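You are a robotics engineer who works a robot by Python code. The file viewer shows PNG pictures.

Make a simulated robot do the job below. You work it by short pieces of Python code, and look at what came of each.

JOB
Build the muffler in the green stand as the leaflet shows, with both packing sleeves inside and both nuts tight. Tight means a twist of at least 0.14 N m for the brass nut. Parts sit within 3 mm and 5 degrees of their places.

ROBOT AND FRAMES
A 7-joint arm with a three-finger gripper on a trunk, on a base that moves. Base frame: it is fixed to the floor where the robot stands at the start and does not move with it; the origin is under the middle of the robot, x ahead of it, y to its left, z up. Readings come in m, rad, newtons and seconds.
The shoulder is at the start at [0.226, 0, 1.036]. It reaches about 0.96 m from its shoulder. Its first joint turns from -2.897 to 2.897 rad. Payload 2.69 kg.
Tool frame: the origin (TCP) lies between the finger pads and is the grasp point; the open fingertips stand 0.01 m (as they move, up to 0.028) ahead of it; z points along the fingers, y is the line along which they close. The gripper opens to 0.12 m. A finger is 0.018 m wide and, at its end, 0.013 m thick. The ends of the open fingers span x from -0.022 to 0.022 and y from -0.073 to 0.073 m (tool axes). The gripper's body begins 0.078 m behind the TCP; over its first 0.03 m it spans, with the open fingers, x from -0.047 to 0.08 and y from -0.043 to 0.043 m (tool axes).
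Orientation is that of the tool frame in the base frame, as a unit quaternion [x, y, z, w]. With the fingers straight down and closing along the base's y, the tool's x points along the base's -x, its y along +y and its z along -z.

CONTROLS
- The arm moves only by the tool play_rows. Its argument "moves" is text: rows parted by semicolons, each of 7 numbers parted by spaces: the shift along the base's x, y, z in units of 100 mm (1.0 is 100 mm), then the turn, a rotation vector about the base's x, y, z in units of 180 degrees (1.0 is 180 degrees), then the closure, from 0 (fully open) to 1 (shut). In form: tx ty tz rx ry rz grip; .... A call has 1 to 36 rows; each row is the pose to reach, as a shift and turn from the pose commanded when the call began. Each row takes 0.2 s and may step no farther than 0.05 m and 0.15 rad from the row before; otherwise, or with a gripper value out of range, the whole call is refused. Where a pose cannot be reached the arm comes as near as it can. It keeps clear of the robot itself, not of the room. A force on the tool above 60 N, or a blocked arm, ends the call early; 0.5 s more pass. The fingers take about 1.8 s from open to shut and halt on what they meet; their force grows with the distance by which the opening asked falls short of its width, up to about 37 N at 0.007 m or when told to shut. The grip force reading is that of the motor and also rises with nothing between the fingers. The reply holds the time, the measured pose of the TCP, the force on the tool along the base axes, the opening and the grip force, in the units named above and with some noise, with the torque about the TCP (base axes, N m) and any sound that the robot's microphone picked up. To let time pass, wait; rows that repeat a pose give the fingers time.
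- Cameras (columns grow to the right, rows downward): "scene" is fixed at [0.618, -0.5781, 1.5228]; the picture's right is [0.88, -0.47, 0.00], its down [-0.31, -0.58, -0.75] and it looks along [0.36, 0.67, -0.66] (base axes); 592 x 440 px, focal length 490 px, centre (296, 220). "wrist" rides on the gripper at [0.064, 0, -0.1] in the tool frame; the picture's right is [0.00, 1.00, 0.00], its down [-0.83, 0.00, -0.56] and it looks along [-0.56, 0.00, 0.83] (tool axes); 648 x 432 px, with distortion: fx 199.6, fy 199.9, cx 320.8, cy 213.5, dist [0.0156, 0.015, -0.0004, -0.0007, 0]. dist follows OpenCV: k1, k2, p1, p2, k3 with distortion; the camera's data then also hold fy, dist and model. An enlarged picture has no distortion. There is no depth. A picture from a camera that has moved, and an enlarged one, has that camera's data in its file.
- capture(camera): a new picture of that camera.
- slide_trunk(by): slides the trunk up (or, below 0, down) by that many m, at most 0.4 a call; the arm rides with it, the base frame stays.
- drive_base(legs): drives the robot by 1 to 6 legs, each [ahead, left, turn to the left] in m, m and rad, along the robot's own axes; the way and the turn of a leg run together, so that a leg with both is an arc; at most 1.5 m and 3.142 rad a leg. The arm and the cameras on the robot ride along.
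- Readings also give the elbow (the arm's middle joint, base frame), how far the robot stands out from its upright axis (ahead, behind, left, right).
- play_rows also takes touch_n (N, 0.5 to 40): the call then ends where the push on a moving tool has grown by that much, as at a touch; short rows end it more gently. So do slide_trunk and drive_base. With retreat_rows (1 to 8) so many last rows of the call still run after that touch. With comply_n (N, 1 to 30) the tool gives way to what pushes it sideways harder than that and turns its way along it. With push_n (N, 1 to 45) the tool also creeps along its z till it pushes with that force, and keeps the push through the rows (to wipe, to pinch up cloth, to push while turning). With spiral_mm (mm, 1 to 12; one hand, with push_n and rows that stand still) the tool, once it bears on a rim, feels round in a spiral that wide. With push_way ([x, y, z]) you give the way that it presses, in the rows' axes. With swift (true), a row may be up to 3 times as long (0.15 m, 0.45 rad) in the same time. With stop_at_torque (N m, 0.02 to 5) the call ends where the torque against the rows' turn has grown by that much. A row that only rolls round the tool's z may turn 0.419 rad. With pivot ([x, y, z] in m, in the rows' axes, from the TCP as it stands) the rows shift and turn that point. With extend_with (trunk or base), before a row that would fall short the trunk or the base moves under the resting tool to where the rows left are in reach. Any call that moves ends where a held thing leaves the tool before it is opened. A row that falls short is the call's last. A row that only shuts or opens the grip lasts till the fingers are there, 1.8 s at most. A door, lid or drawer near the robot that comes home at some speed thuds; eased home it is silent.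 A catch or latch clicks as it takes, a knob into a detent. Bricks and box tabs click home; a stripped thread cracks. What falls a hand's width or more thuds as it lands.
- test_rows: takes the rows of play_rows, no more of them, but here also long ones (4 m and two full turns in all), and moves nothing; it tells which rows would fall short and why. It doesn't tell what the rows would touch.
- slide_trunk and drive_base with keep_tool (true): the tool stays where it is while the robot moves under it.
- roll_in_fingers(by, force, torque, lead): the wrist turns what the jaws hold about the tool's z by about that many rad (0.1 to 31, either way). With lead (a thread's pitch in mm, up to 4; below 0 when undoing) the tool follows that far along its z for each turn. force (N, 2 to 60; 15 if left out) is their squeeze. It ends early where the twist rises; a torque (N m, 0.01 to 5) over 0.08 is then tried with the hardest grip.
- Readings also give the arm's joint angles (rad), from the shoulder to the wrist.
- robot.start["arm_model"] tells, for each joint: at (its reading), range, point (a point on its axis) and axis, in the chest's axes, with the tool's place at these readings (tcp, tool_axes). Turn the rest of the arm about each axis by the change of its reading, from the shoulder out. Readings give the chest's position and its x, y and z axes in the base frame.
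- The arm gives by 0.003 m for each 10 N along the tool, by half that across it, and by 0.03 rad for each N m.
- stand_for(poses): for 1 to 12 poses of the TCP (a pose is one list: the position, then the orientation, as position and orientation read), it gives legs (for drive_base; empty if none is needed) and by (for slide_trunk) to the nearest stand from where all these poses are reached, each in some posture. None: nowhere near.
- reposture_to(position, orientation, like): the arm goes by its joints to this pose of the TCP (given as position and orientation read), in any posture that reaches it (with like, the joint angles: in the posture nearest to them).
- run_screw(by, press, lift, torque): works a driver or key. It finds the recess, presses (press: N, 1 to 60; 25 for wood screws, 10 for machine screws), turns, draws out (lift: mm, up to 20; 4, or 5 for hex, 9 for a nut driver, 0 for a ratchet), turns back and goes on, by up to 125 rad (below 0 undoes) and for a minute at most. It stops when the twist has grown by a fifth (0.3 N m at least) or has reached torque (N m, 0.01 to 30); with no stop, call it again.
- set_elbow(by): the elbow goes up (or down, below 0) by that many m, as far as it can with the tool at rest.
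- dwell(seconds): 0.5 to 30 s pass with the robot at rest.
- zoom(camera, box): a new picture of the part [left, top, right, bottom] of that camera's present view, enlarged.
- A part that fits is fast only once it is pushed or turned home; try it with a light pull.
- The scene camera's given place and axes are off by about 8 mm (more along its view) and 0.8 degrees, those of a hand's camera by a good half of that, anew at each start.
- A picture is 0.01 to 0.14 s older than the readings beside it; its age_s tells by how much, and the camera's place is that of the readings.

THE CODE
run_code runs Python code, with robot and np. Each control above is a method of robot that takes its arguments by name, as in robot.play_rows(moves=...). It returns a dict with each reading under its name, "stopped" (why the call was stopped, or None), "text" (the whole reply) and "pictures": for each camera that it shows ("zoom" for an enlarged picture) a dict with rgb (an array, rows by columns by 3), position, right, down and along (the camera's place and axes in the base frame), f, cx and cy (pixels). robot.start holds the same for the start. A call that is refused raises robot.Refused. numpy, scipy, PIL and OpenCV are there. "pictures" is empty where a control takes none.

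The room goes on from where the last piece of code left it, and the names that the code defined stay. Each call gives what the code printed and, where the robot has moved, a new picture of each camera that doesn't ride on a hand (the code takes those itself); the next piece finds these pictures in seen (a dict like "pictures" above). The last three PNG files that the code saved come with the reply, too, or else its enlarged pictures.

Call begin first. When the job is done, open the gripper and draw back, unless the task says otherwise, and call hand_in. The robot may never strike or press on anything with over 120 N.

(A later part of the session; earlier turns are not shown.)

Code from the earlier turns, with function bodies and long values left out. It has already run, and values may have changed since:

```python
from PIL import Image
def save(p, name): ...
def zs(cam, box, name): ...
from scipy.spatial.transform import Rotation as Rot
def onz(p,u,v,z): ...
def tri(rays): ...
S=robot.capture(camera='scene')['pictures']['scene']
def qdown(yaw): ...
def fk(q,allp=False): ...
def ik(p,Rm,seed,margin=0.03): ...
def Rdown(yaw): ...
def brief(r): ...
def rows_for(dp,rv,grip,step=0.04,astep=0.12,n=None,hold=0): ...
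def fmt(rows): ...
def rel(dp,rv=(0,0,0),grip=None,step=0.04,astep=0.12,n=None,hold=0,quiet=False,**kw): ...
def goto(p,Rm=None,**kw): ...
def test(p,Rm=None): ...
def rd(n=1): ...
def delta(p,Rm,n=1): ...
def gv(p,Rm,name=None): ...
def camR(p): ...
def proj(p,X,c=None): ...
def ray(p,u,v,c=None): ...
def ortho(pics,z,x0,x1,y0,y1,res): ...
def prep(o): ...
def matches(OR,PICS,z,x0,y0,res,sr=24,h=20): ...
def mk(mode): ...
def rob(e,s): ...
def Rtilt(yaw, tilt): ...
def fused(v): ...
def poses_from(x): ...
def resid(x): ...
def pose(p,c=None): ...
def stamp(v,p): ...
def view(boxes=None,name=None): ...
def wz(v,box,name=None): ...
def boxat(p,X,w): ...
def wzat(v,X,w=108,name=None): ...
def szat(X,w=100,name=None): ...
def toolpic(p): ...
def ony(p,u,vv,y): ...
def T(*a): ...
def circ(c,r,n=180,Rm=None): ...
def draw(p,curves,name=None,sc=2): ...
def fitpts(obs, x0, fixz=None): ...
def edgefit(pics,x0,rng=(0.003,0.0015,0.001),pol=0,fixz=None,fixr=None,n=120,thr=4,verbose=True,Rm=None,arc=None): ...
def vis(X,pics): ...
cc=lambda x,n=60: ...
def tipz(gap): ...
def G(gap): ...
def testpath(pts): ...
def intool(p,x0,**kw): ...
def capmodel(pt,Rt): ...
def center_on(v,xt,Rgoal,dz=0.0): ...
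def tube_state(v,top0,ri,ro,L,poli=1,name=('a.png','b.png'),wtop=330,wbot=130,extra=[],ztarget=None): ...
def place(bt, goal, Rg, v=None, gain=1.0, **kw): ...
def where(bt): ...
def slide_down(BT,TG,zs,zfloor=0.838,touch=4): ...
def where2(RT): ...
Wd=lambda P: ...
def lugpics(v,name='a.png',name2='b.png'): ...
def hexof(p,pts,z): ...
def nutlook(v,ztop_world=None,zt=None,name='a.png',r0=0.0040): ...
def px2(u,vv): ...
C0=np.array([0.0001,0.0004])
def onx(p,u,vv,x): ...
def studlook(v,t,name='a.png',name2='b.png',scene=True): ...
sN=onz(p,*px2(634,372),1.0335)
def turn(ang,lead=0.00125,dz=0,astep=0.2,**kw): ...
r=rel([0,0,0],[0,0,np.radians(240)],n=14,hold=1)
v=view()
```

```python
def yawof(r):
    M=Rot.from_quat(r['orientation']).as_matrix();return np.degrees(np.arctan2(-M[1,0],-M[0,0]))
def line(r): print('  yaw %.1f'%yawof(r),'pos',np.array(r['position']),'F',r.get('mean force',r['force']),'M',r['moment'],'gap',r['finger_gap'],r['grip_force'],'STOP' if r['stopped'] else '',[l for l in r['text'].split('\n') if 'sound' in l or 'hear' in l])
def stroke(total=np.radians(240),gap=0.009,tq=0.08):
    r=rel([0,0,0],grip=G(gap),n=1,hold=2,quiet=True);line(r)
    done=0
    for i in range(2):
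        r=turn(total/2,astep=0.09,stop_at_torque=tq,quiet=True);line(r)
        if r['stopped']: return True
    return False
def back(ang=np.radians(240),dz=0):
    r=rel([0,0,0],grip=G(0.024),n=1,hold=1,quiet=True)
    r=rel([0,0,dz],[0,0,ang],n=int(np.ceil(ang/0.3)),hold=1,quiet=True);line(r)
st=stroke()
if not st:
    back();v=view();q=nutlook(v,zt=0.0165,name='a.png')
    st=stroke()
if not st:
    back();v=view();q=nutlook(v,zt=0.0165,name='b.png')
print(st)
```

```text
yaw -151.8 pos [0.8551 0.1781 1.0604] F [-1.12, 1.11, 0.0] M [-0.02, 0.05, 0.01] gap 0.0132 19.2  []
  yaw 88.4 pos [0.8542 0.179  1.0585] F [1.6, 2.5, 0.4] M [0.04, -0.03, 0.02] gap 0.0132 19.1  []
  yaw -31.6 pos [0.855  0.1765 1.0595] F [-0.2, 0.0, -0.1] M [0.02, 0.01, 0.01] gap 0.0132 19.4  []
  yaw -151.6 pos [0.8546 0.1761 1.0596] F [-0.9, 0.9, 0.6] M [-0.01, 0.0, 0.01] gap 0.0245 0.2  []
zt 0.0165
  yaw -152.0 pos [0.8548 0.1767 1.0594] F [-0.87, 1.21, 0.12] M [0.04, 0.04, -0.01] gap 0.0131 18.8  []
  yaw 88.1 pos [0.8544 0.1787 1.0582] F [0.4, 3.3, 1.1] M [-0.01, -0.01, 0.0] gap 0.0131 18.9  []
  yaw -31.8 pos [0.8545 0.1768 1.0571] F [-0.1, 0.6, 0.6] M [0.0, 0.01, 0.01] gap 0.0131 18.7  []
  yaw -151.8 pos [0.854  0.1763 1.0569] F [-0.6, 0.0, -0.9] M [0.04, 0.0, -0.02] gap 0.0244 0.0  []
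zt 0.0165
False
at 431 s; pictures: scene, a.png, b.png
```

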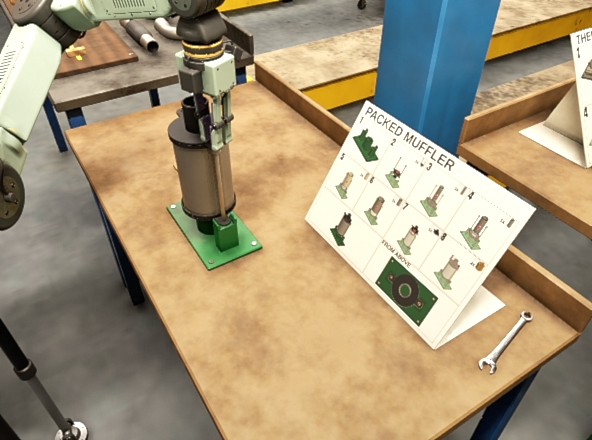

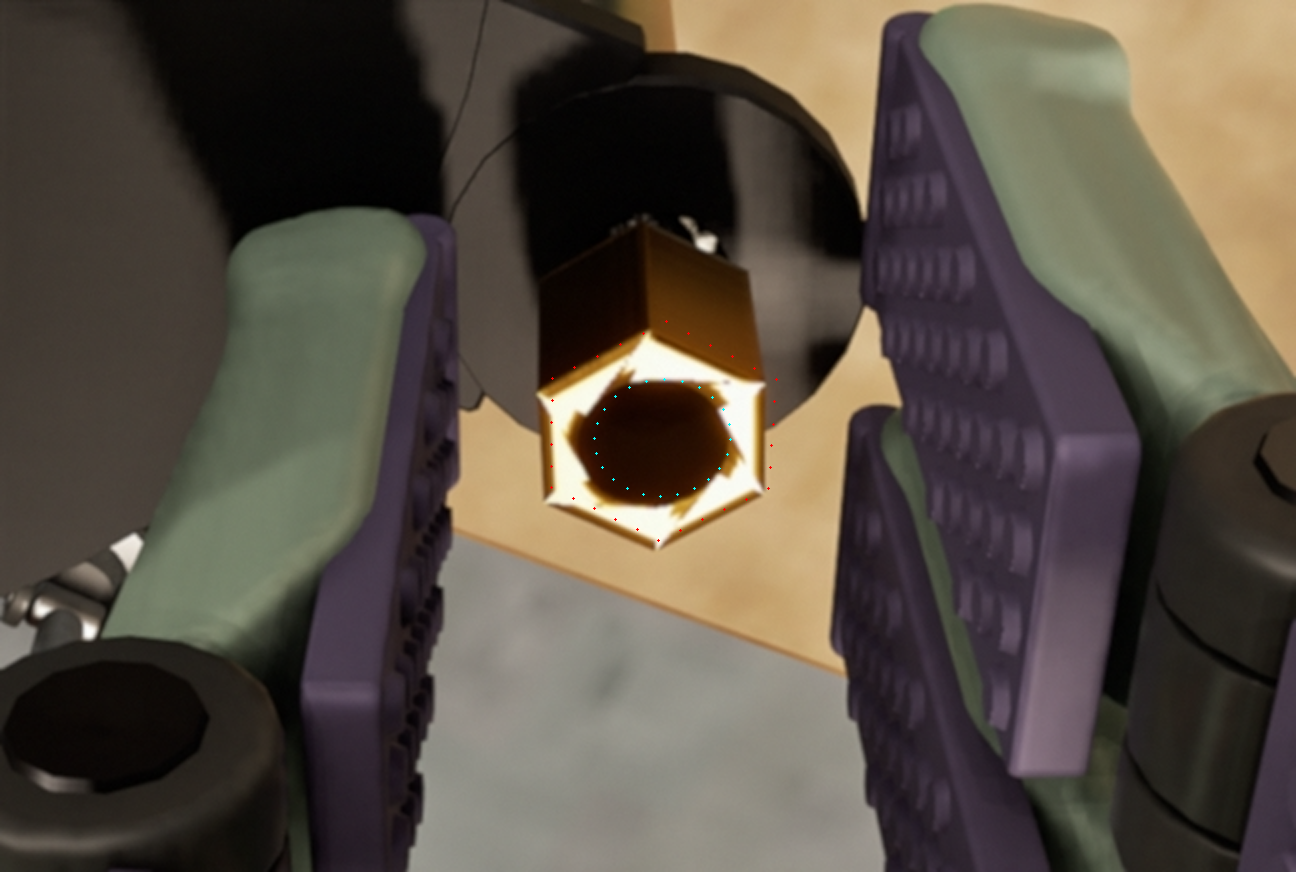

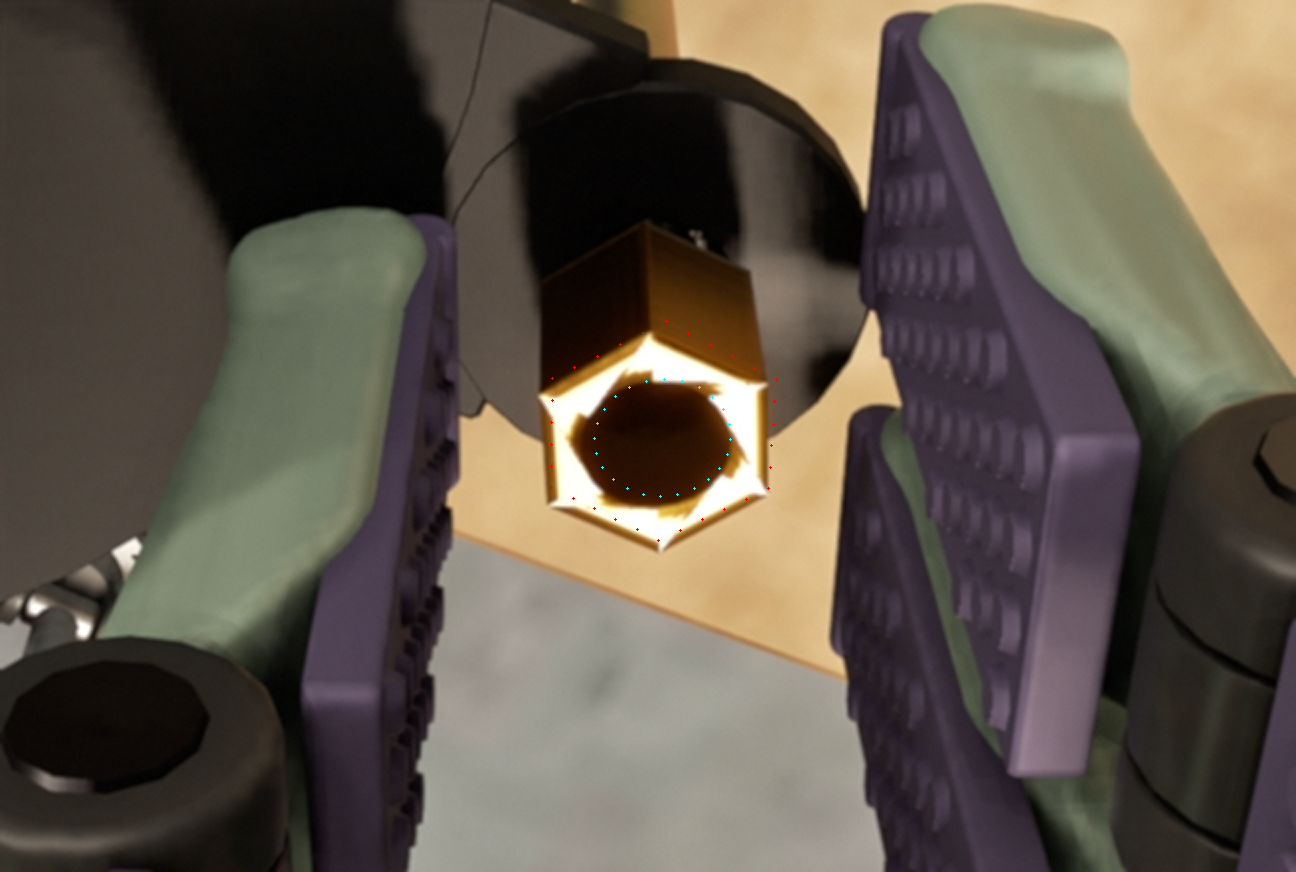

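```python
d=v['Rt']@np.array([-0.0002,-0.0004,0]);rel([d[0],d[1],0],n=1,quiet=True)
for k in range(3):
    st=stroke()
    if st: break
    back();v=view();q=nutlook(v,zt=0.0165,name='a.png')
print(k,st)
v=view();p,ps=studlook(v,sN,name='c.png')
```

```text
yaw -151.8 pos [0.8538 0.1777 1.0583] F [-0.35, 0.49, -0.03] M [0.05, 0.0, -0.03] gap 0.0132 18.6  []
  yaw 88.2 pos [0.8542 0.1781 1.0579] F [1.8, 1.1, 0.0] M [0.06, 0.02, 0.0] gap 0.0132 19.0  []
  yaw -31.7 pos [0.8538 0.1774 1.0568] F [1.0, -1.1, 1.2] M [-0.07, -0.05, 0.01] gap 0.0132 19.4  []
  yaw -151.6 pos [0.8535 0.176  1.0572] F [-0.8, -0.1, 0.8] M [-0.01, -0.03, -0.01] gap 0.0243 0.0  []
zt 0.0165
  yaw -151.9 pos [0.8536 0.1771 1.0568] F [-0.76, 1.29, 0.06] M [0.08, 0.09, 0.01] gap 0.0131 18.3  []
  yaw 88.2 pos [0.8557 0.1769 1.0567] F [0.6, 5.0, -0.5] M [0.12, 0.02, 0.03] gap 0.0131 18.5  []
  yaw -31.7 pos [0.8541 0.1754 1.0563] F [2.5, -0.5, -0.4] M [-0.02, -0.06, -0.01] gap 0.0131 18.5  []
  yaw -151.8 pos [0.8543 0.1768 1.0561] F [-1.1, -0.6, 0.1] M [0.02, -0.03, -0.02] gap 0.0238 0.0  []
zt 0.0165
  yaw -151.8 pos [0.8542 0.1773 1.0563] F [-0.23, 0.49, 0.08] M [0.04, -0.01, 0.0] gap 0.0131 18.3  []
  yaw 87.9 pos [0.8546 0.1769 1.0559] F [2.0, 0.0, 0.4] M [-0.02, 0.02, 0.04] gap 0.0123 16.2  []
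  yaw -31.7 pos [0.8538 0.1774 1.0547] F [-0.7, 0.4, -2.0] M [0.04, 0.01, -0.02] gap 0.012 16.0  []
  yaw -151.8 pos [0.8534 0.1776 1.0557] F [1.1, 0.4, 1.0] M [0.0, 0.01, 0.04] gap 0.0236 0.1  []
zt 0.0165
2 False
nut bottom [0.8542 0.1765 1.0246] tool z [-0.0013  0.0002 -1.    ] F [0.17, 0.06, -0.31] M [-0.01, -0.01, -0.02] gap 0.0236
at 481 s; pictures: scene, a.png, c.png, b.png
```

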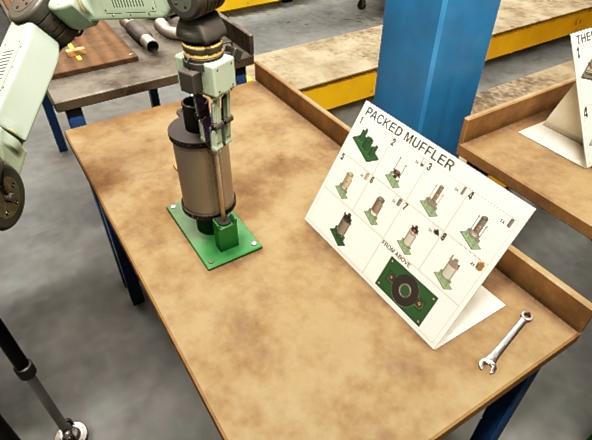

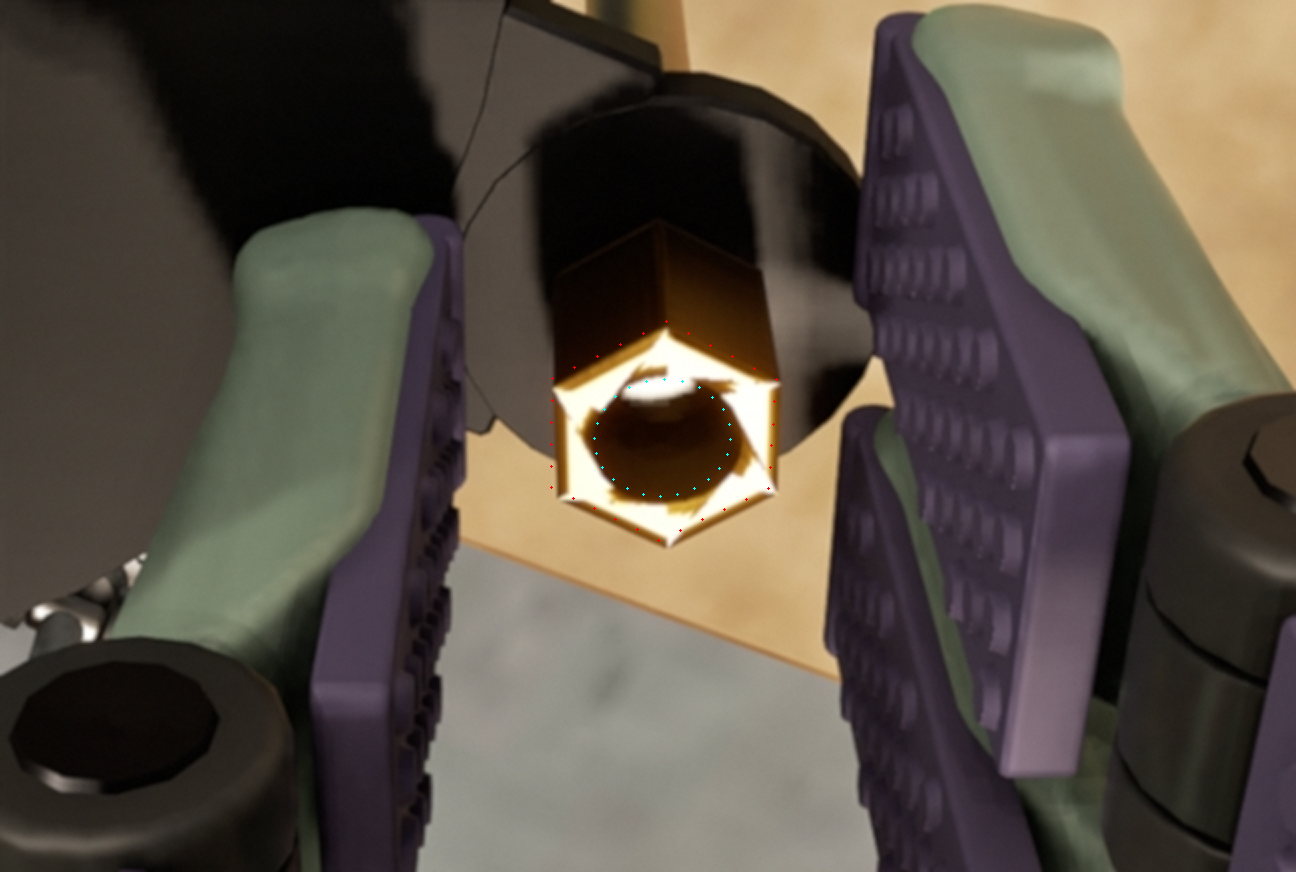

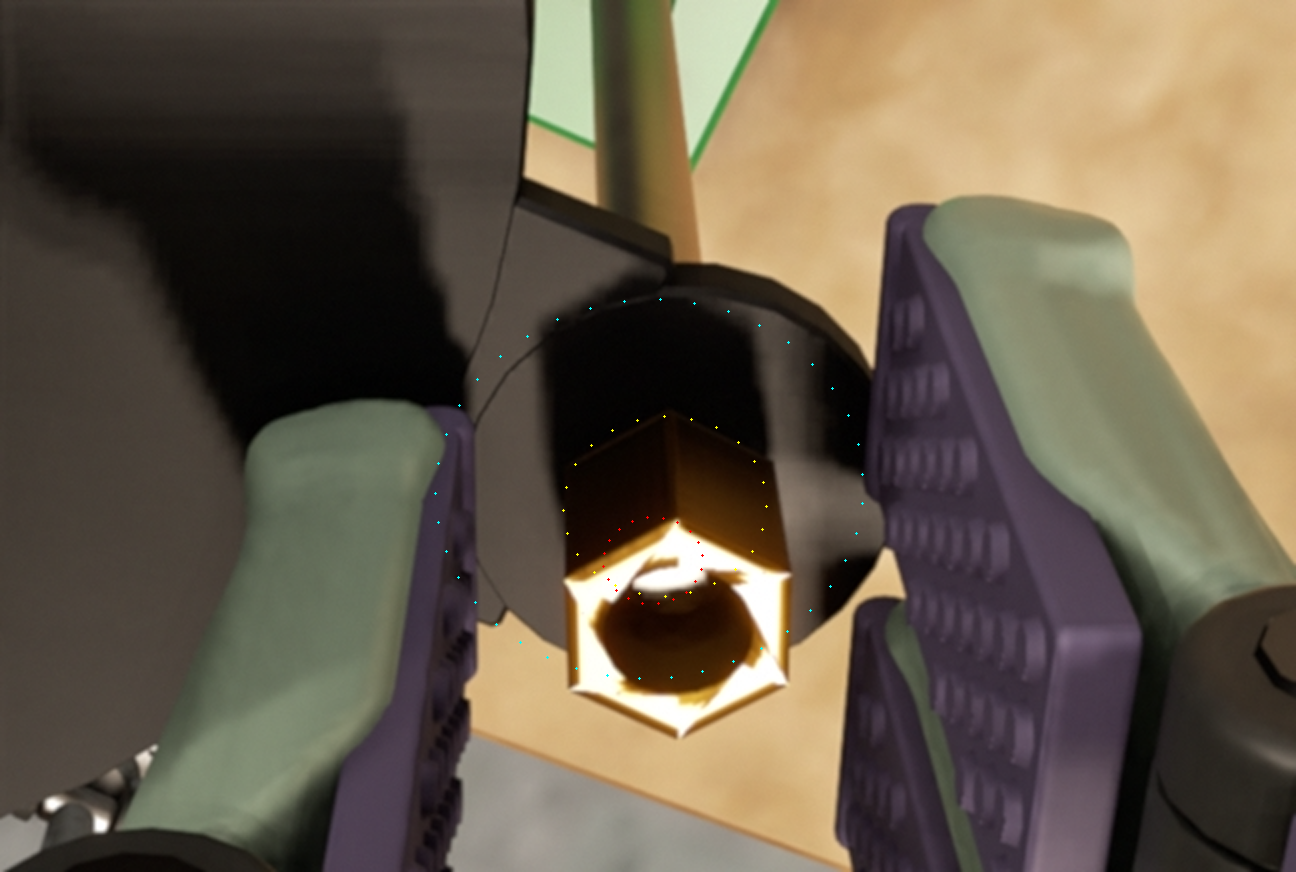

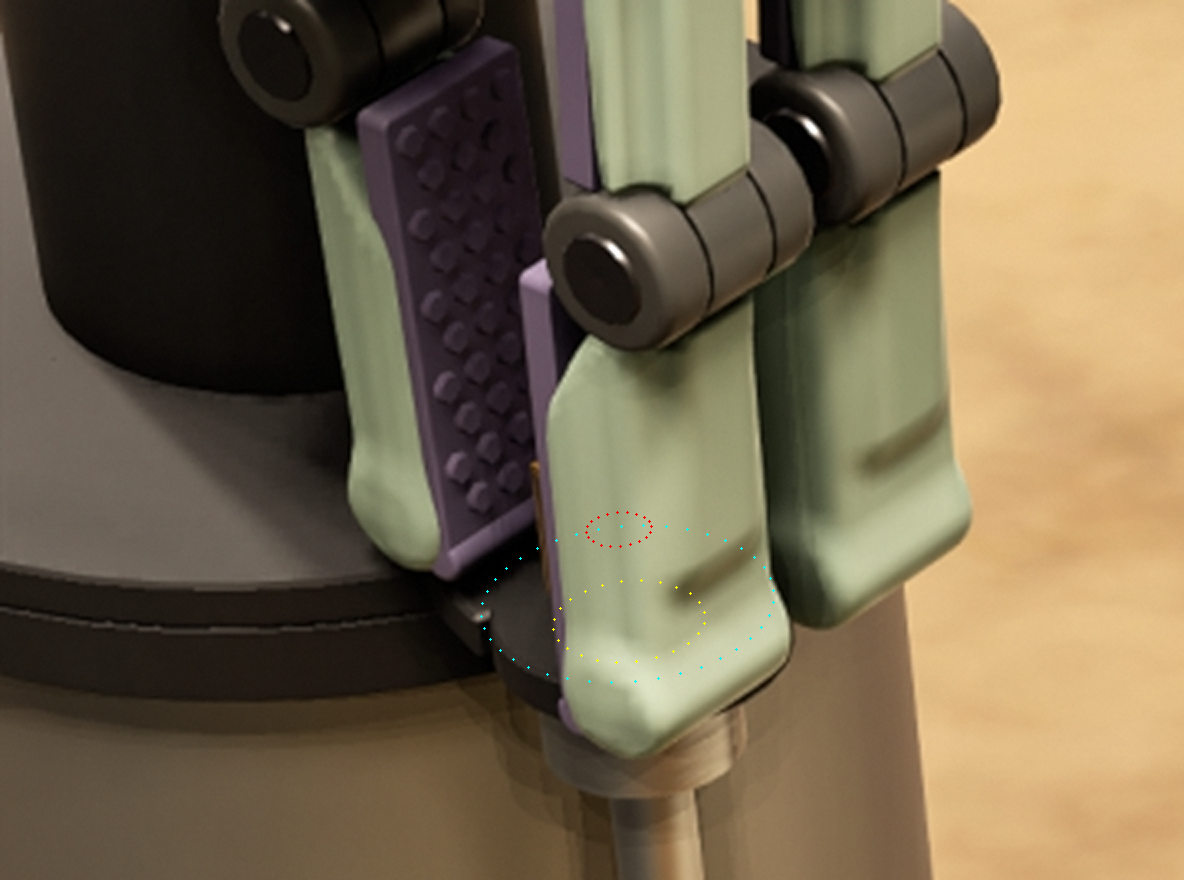

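```python
r=rel([0,0,0.035],n=4,hold=1,quiet=True)
ps=robot.zoom(camera='scene',box=boxat(S,[sN[0],sN[1],1.03],40))['pictures']['zoom'];print(ps['f'])
def hexpts(c,z,a0):
    a=a0+np.radians(np.arange(0,360,60));H=np.c_[c[0]+0.0075*np.cos(a),c[1]+0.0075*np.sin(a),np.full(6,z)]
    return np.vstack([H[i]+(H[(i+1)%6]-H[i])*t for i in range(6) for t in np.linspace(0,1,4)])
Image.fromarray(ps['rgb']).resize((1184,880),Image.BICUBIC).save('a.png')
v=view();p=wzat(v,[sN[0],sN[1],1.033],108,'b.png')
```

```text
7254.9
at 483 s; pictures: scene, a.png, b.png
```

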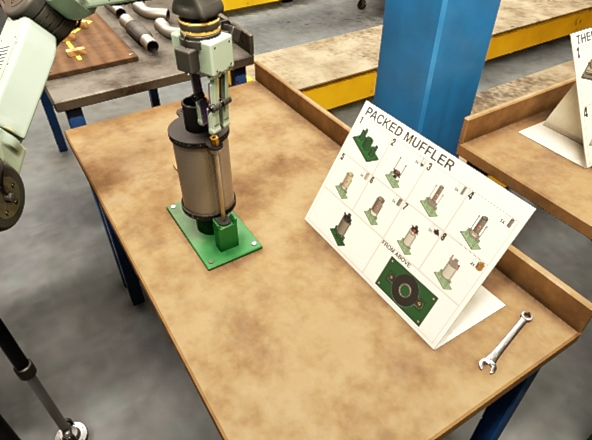

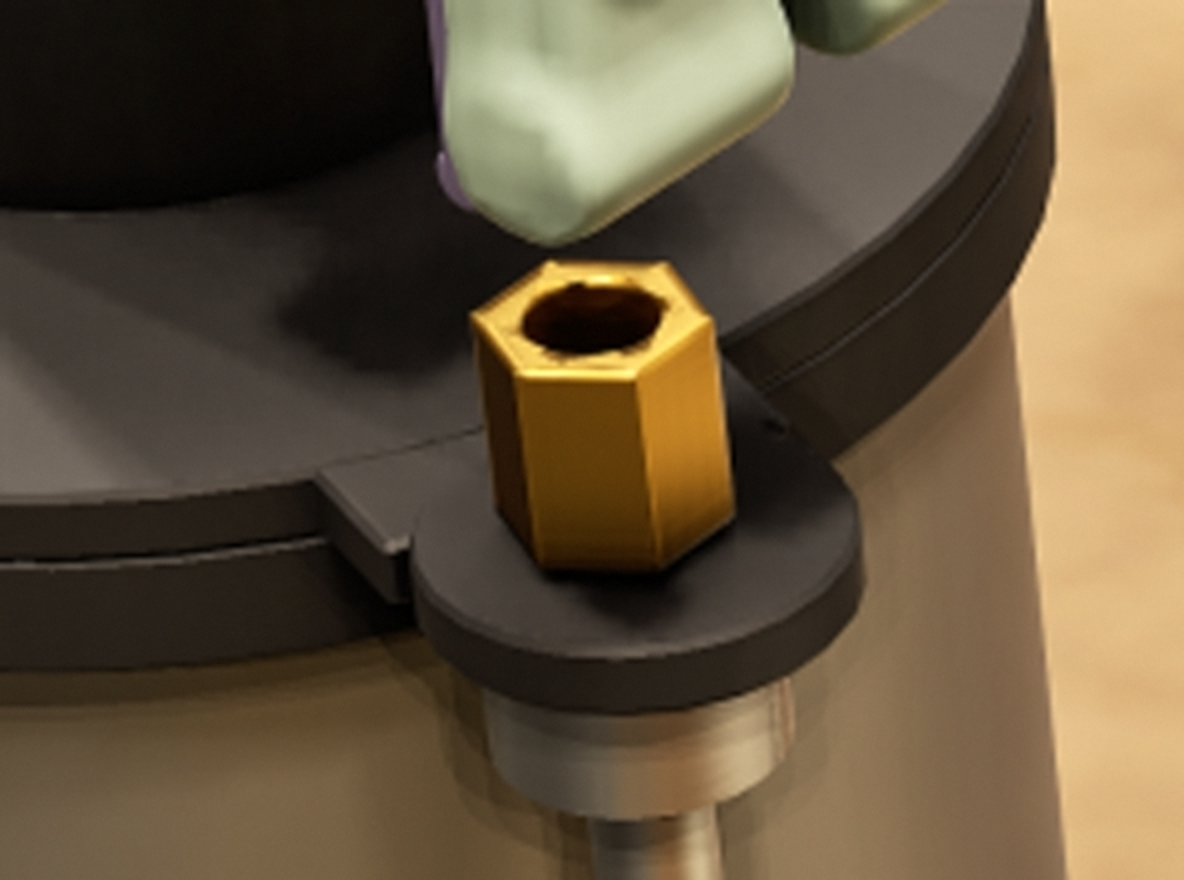

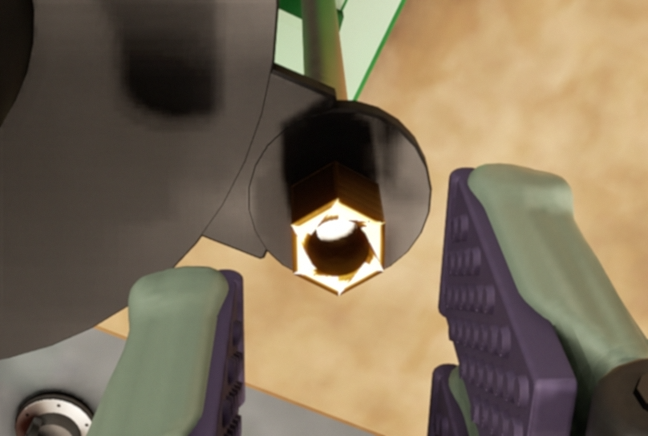

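```python
nt=T((p,338,246),(ps,*px2(594,319)))
a=T((p,337,161),(ps,*px2(735,517))) 
lg=edgefit([p],[0.8553,0.1765,1.0255,0.0138],(0.001,0.0005),fixr=0.0138,fixz=1.0255,arc=(-1.6,0.2))
print(fitpts([(p,[(249,195),(430,190),(420,145),(425,225),(270,140),(252,222),(400,256)]),(ps,[px2(412,560),px2(859,520),px2(640,657),px2(500,641),px2(780,620)])],[0.8553,0.1765,1.0255,0.0138]))
```

```text
[0.855  0.1768 1.0406] [0.4 0.4]
[0.8617 0.1788 1.0235] [1. 1.]
[0.8561 0.1763 1.0255 0.0138] n 102 med 0.1
[0.8559 0.1763 1.0251 0.0138] rms mm 0.3671963269588825
[0.8559 0.1763 1.0251 0.0138]
at 483 s; pictures: none, as the robot has not moved
```

```python
r=rel([0,0,0.045],n=3,quiet=True)
Rn=Rdown(np.radians(184.8))
r=goto([0.87,0.47,1.135],Rn,step=0.03,quiet=True)
r=goto([0.8735,0.459,0.83],Rn,step=0.025,quiet=True)
v=view();print(v['pt'],Rot.from_matrix(v['Rt']@Rn.T).as_rotvec());q=nutlook(v,0.7812)
```

```text
[0.875  0.4609 0.8316] [-0.0045  0.0069  0.0018]
zt 0.050376010151244155
at 490 s; pictures: scene, a.png
```

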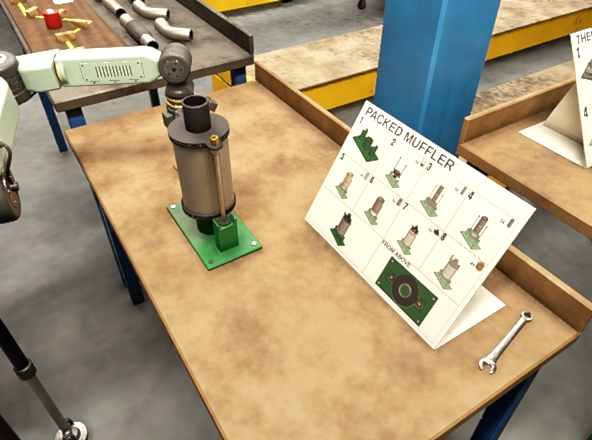

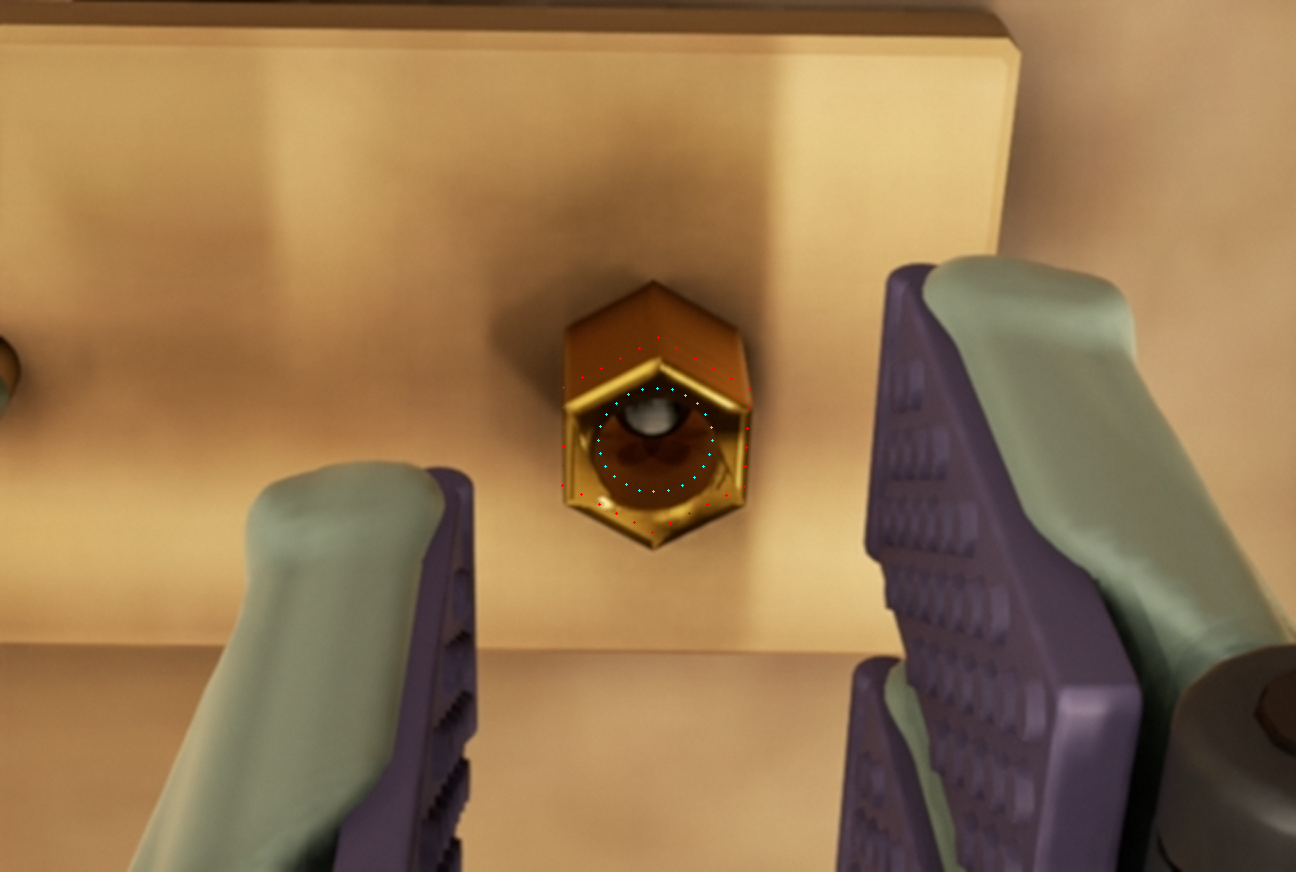

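```python
c=onz(q,*px2(657,456),0.0504);Nw=v['pt']+v['Rt']@c;print(c,Nw)
place([C0[0],C0[1],0.017],Nw+[0,0,0.012],Rn,v=v,gain=0.6,n=4,hold=1,quiet=True)
v=view();print(v['pt'],Rot.from_matrix(v['Rt']@Rn.T).as_rotvec());q=nutlook(v,0.7812)
```

```text
[-0.0011  0.0006  0.0504] [0.8736 0.46   0.7812]
[0.8731 0.4595 0.8108] [-0.0011 -0.0034  0.001 ]
zt 0.0296075695649477
at 492 s; pictures: scene, a.png
```

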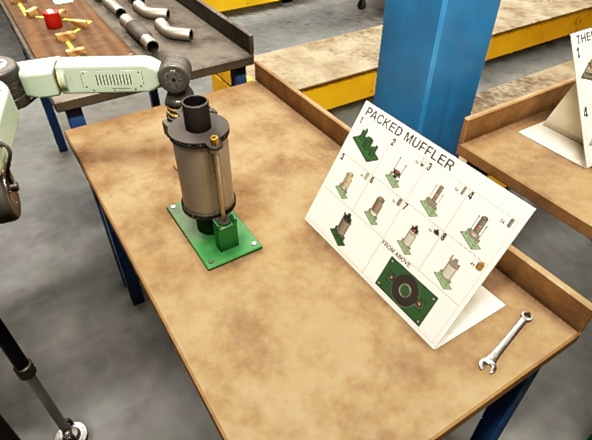

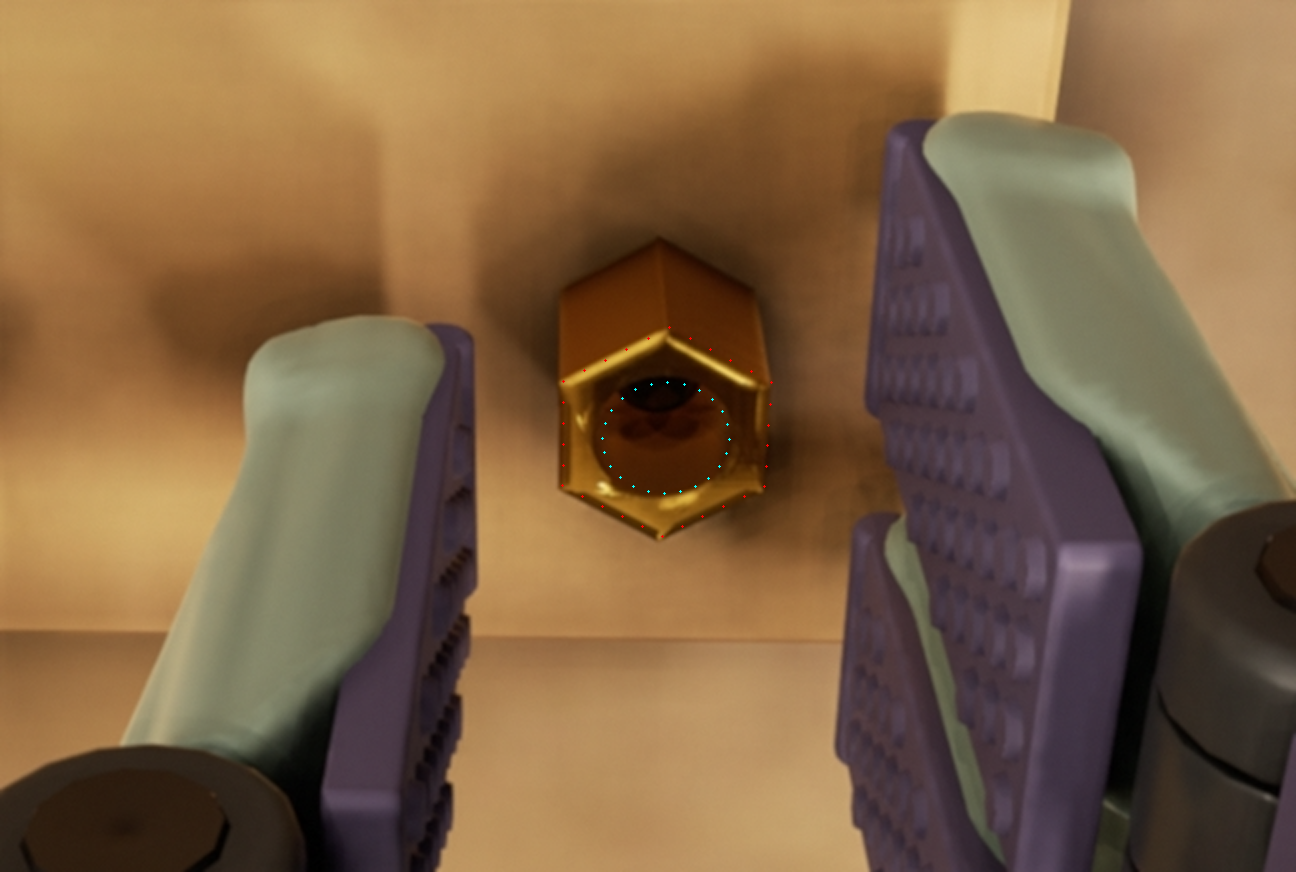

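```python
r=rel([0,0.0001,-0.0128],step=0.002,touch_n=3,quiet=True)
r=rel([0,0,0],grip=G(0.015),n=1,quiet=True)
r=rel([0,0,0],grip=G(0.0075),n=1,hold=2)
r=rel([0,0,0.012],step=0.002,touch_n=3)
r=rel([0,0,0.02],n=2,hold=1,quiet=True)
v=view();q=nutlook(v,zt=0.017,name='c.png')
```

```text
t 495.3 stop: None pos [0.8731 0.4603 0.7968] q [0.999 0.042 0.002 0.001] F [0.4, 1.3, 1.0] M [-0.02, -0.01, -0.04] gap 0.012 gf 20.4
    ['mean force: [0.11, -0.18, 0.25]', "joints allow a turn about the tool's z of: [3.491, -2.443]"]
t 497.0 stop: None pos [0.873  0.4618 0.8082] q [0.999 0.042 0.002 0.001] F [0.1, -0.4, 0.7] M [0.04, 0.01, 0.01] gap 0.012 gf 20.7
    ["joints allow a turn about the tool's z of: [3.491, -2.443]"]
zt 0.017
at 498 s; pictures: scene, c.png
```

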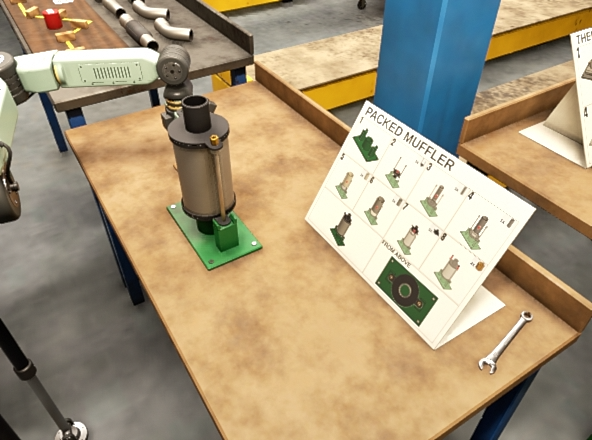

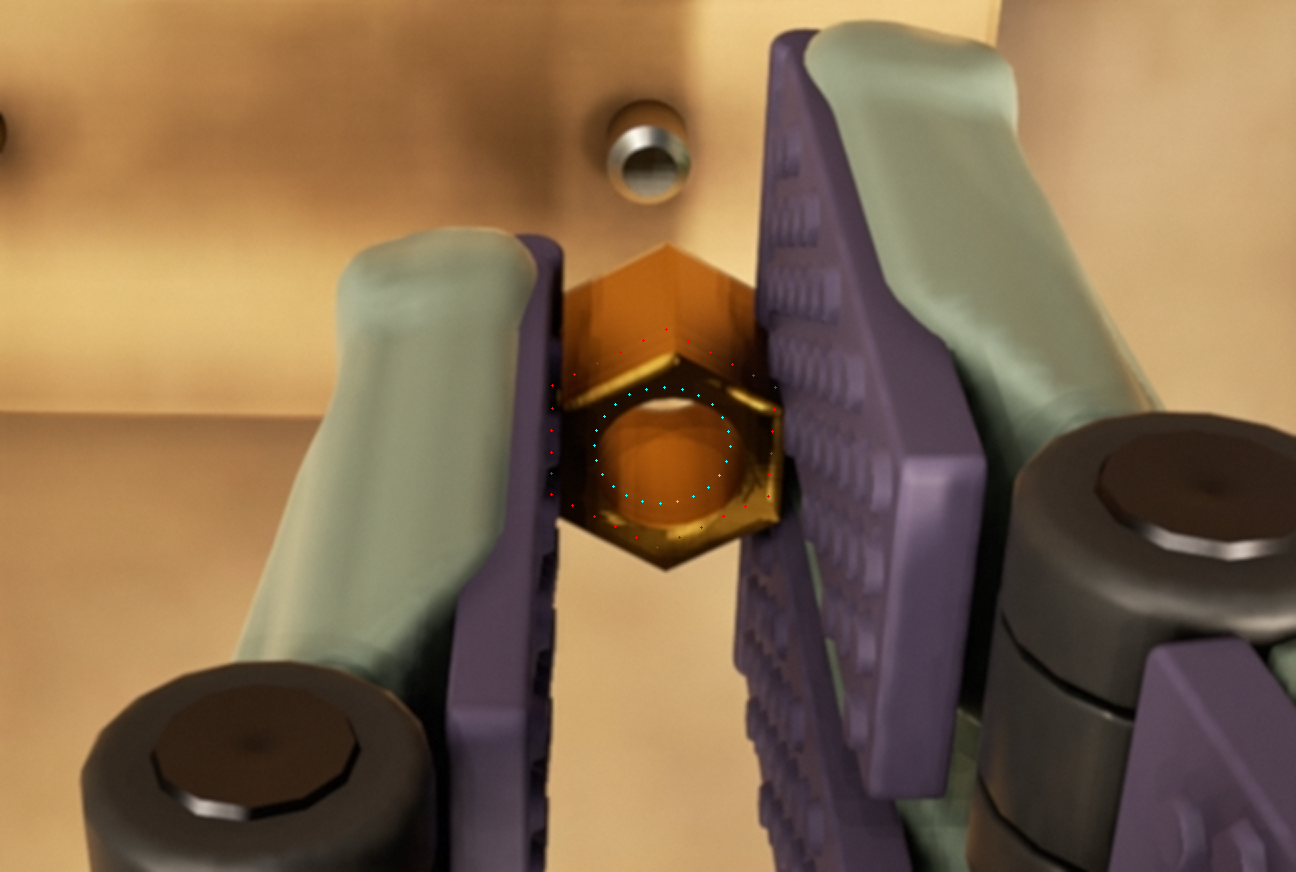

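```python
print(onx(q,*px2(667,243),0.0075),onx(q,*px2(675,352),0.0075),onx(q,*px2(666,571),-0.0075))
NBT=np.array([0.0,0.0009,0.0294])
r=goto([0.87,0.46,1.10],Rn,step=0.03,quiet=True)
r=goto([0.8436,0.3262,1.10],Rn,step=0.015,quiet=True)
r=goto([0.8436,0.3262,1.084],Rn,step=0.008);print(r['joint angles'])
sF=np.array([0.8436,0.3253,1.0335])
v=view();p,ps=studlook(v,sF,scene=False)
```

```text
[0.0075 0.0009 0.0287] [0.0075 0.0008 0.015 ] [-0.0075  0.0008  0.0151]
t 505.2 stop: None pos [0.8431 0.3263 1.0847] q [0.999 0.041 0.002 0.003] F [-0.3, 0.6, -0.2] M [-0.01, 0.0, 0.01] gap 0.012 gf 20.4
    ["joints allow a turn about the tool's z of: [3.84, 0.0]"]
[-1.344, 2.005, 1.077, 1.82, 0.997, 1.883, -0.777]
nut bottom [0.8428 0.3247 1.0554] tool z [ 0.0034 -0.0063 -1.    ] F [-0.38, 0.24, -0.31] M [-0.01, 0.0, -0.02] gap 0.012
at 506 s; pictures: scene, a.png
```

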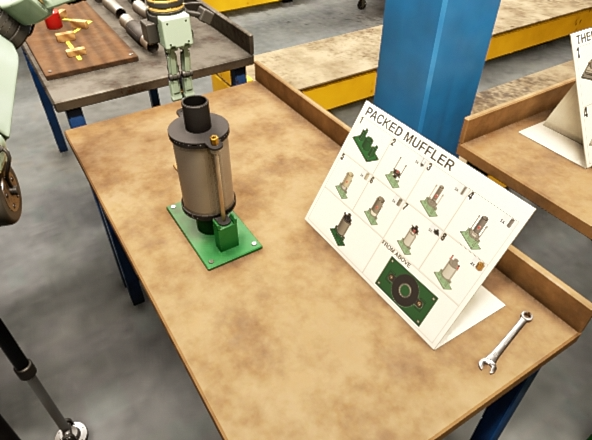

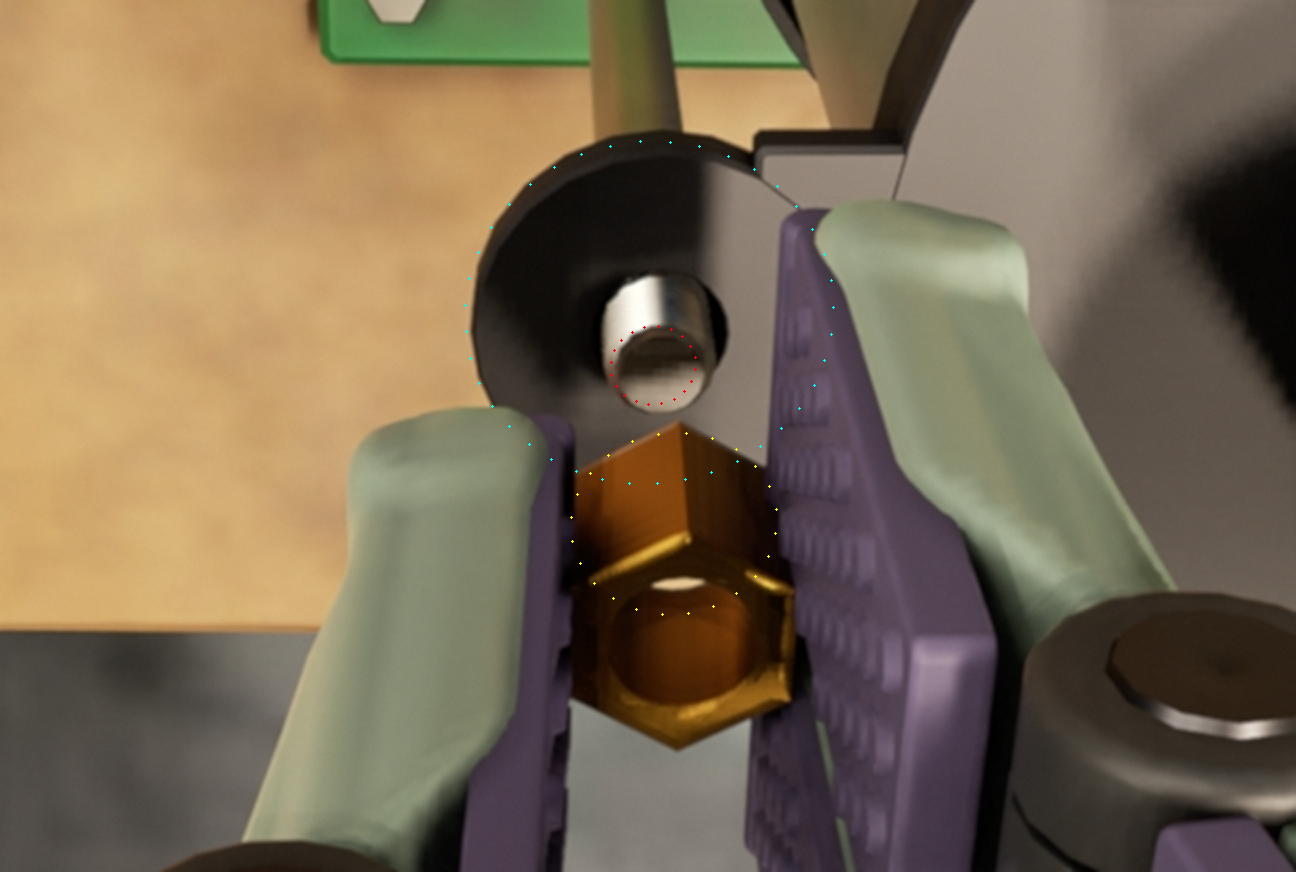

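```python
NBT=np.array([0.0,0.00085,0.029])
sF=onz(p,*px2(661,372),1.0335);print(sF)
place(NBT,[sF[0],sF[1],1.050],Rn,v=v,gain=0.5,n=2,hold=1,quiet=True)
v=view();p,ps=studlook(v,sF,name='c.png',scene=False)
b=v['pt']+v['Rt']@NBT
r=rel([0,0,1.037-b[2]],step=0.002,touch_n=3,quiet=True)
v=view();p,ps=studlook(v,sF,scene=False)
```

```text
[0.8432 0.3247 1.0335]
nut bottom [0.8425 0.3247 1.0505] tool z [-0.0001  0.0047 -1.    ] F [0.39, 0.04, -0.06] M [0.01, 0.02, 0.0] gap 0.012
nut bottom [0.8435 0.3257 1.0374] tool z [-0.0003  0.0048 -1.    ] F [0.16, -0.19, 0.1] M [0.0, -0.03, 0.03] gap 0.012
at 509 s; pictures: scene, c.png, a.png
```

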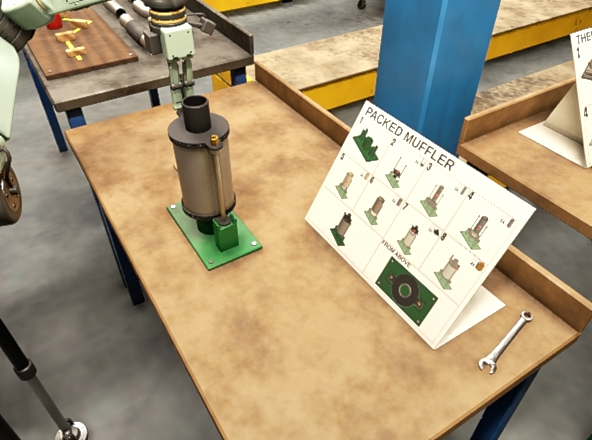

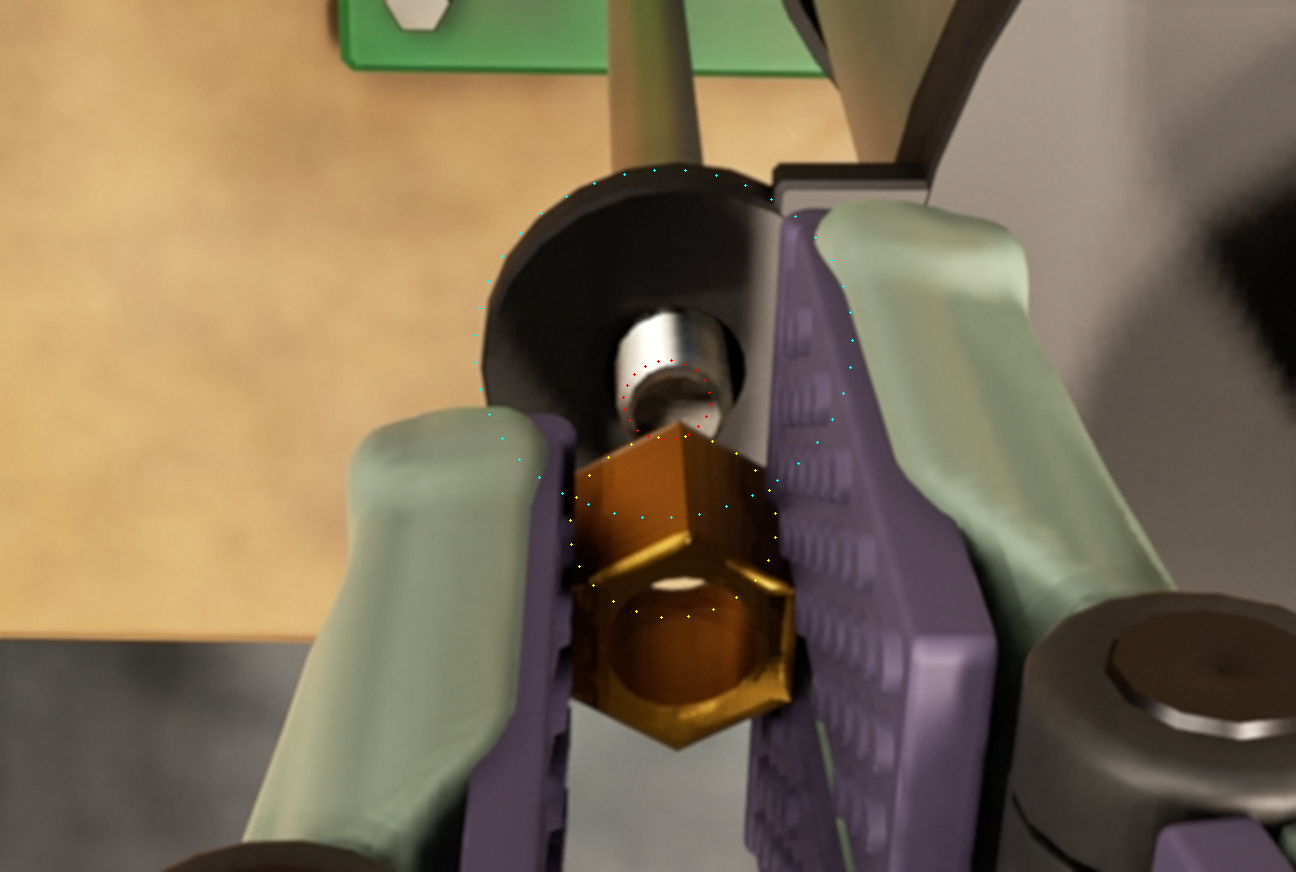

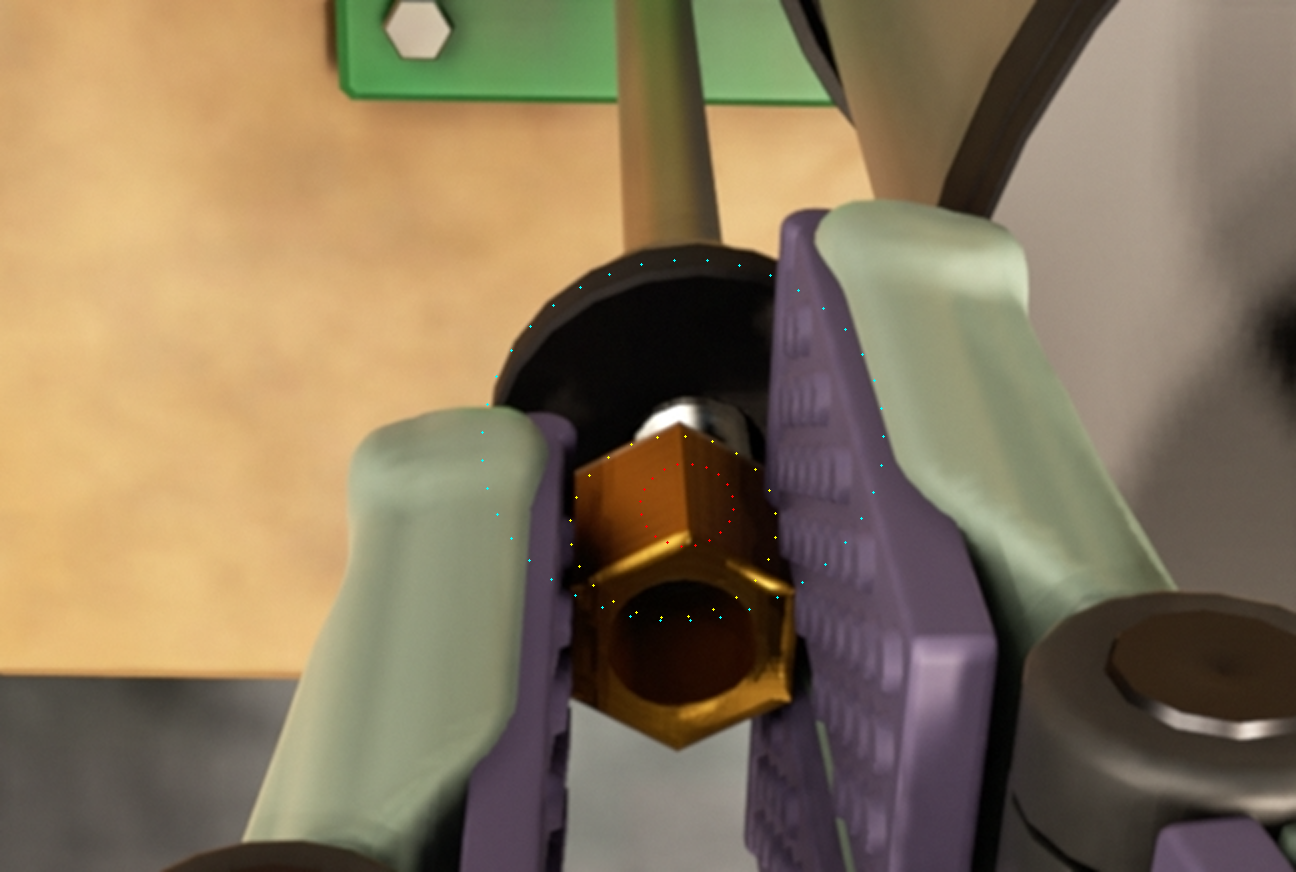

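```python
r=rel([-0.0005,-0.0014,0],n=1,hold=1,quiet=True)
v=view();p,ps=studlook(v,sF,name='c.png',scene=False)
```

```text
nut bottom [0.8443 0.3247 1.0358] tool z [-0.0011  0.0055 -1.    ] F [-0.09, -0.35, -0.15] M [0.0, 0.04, 0.04] gap 0.012
at 510 s; pictures: scene, c.png
```

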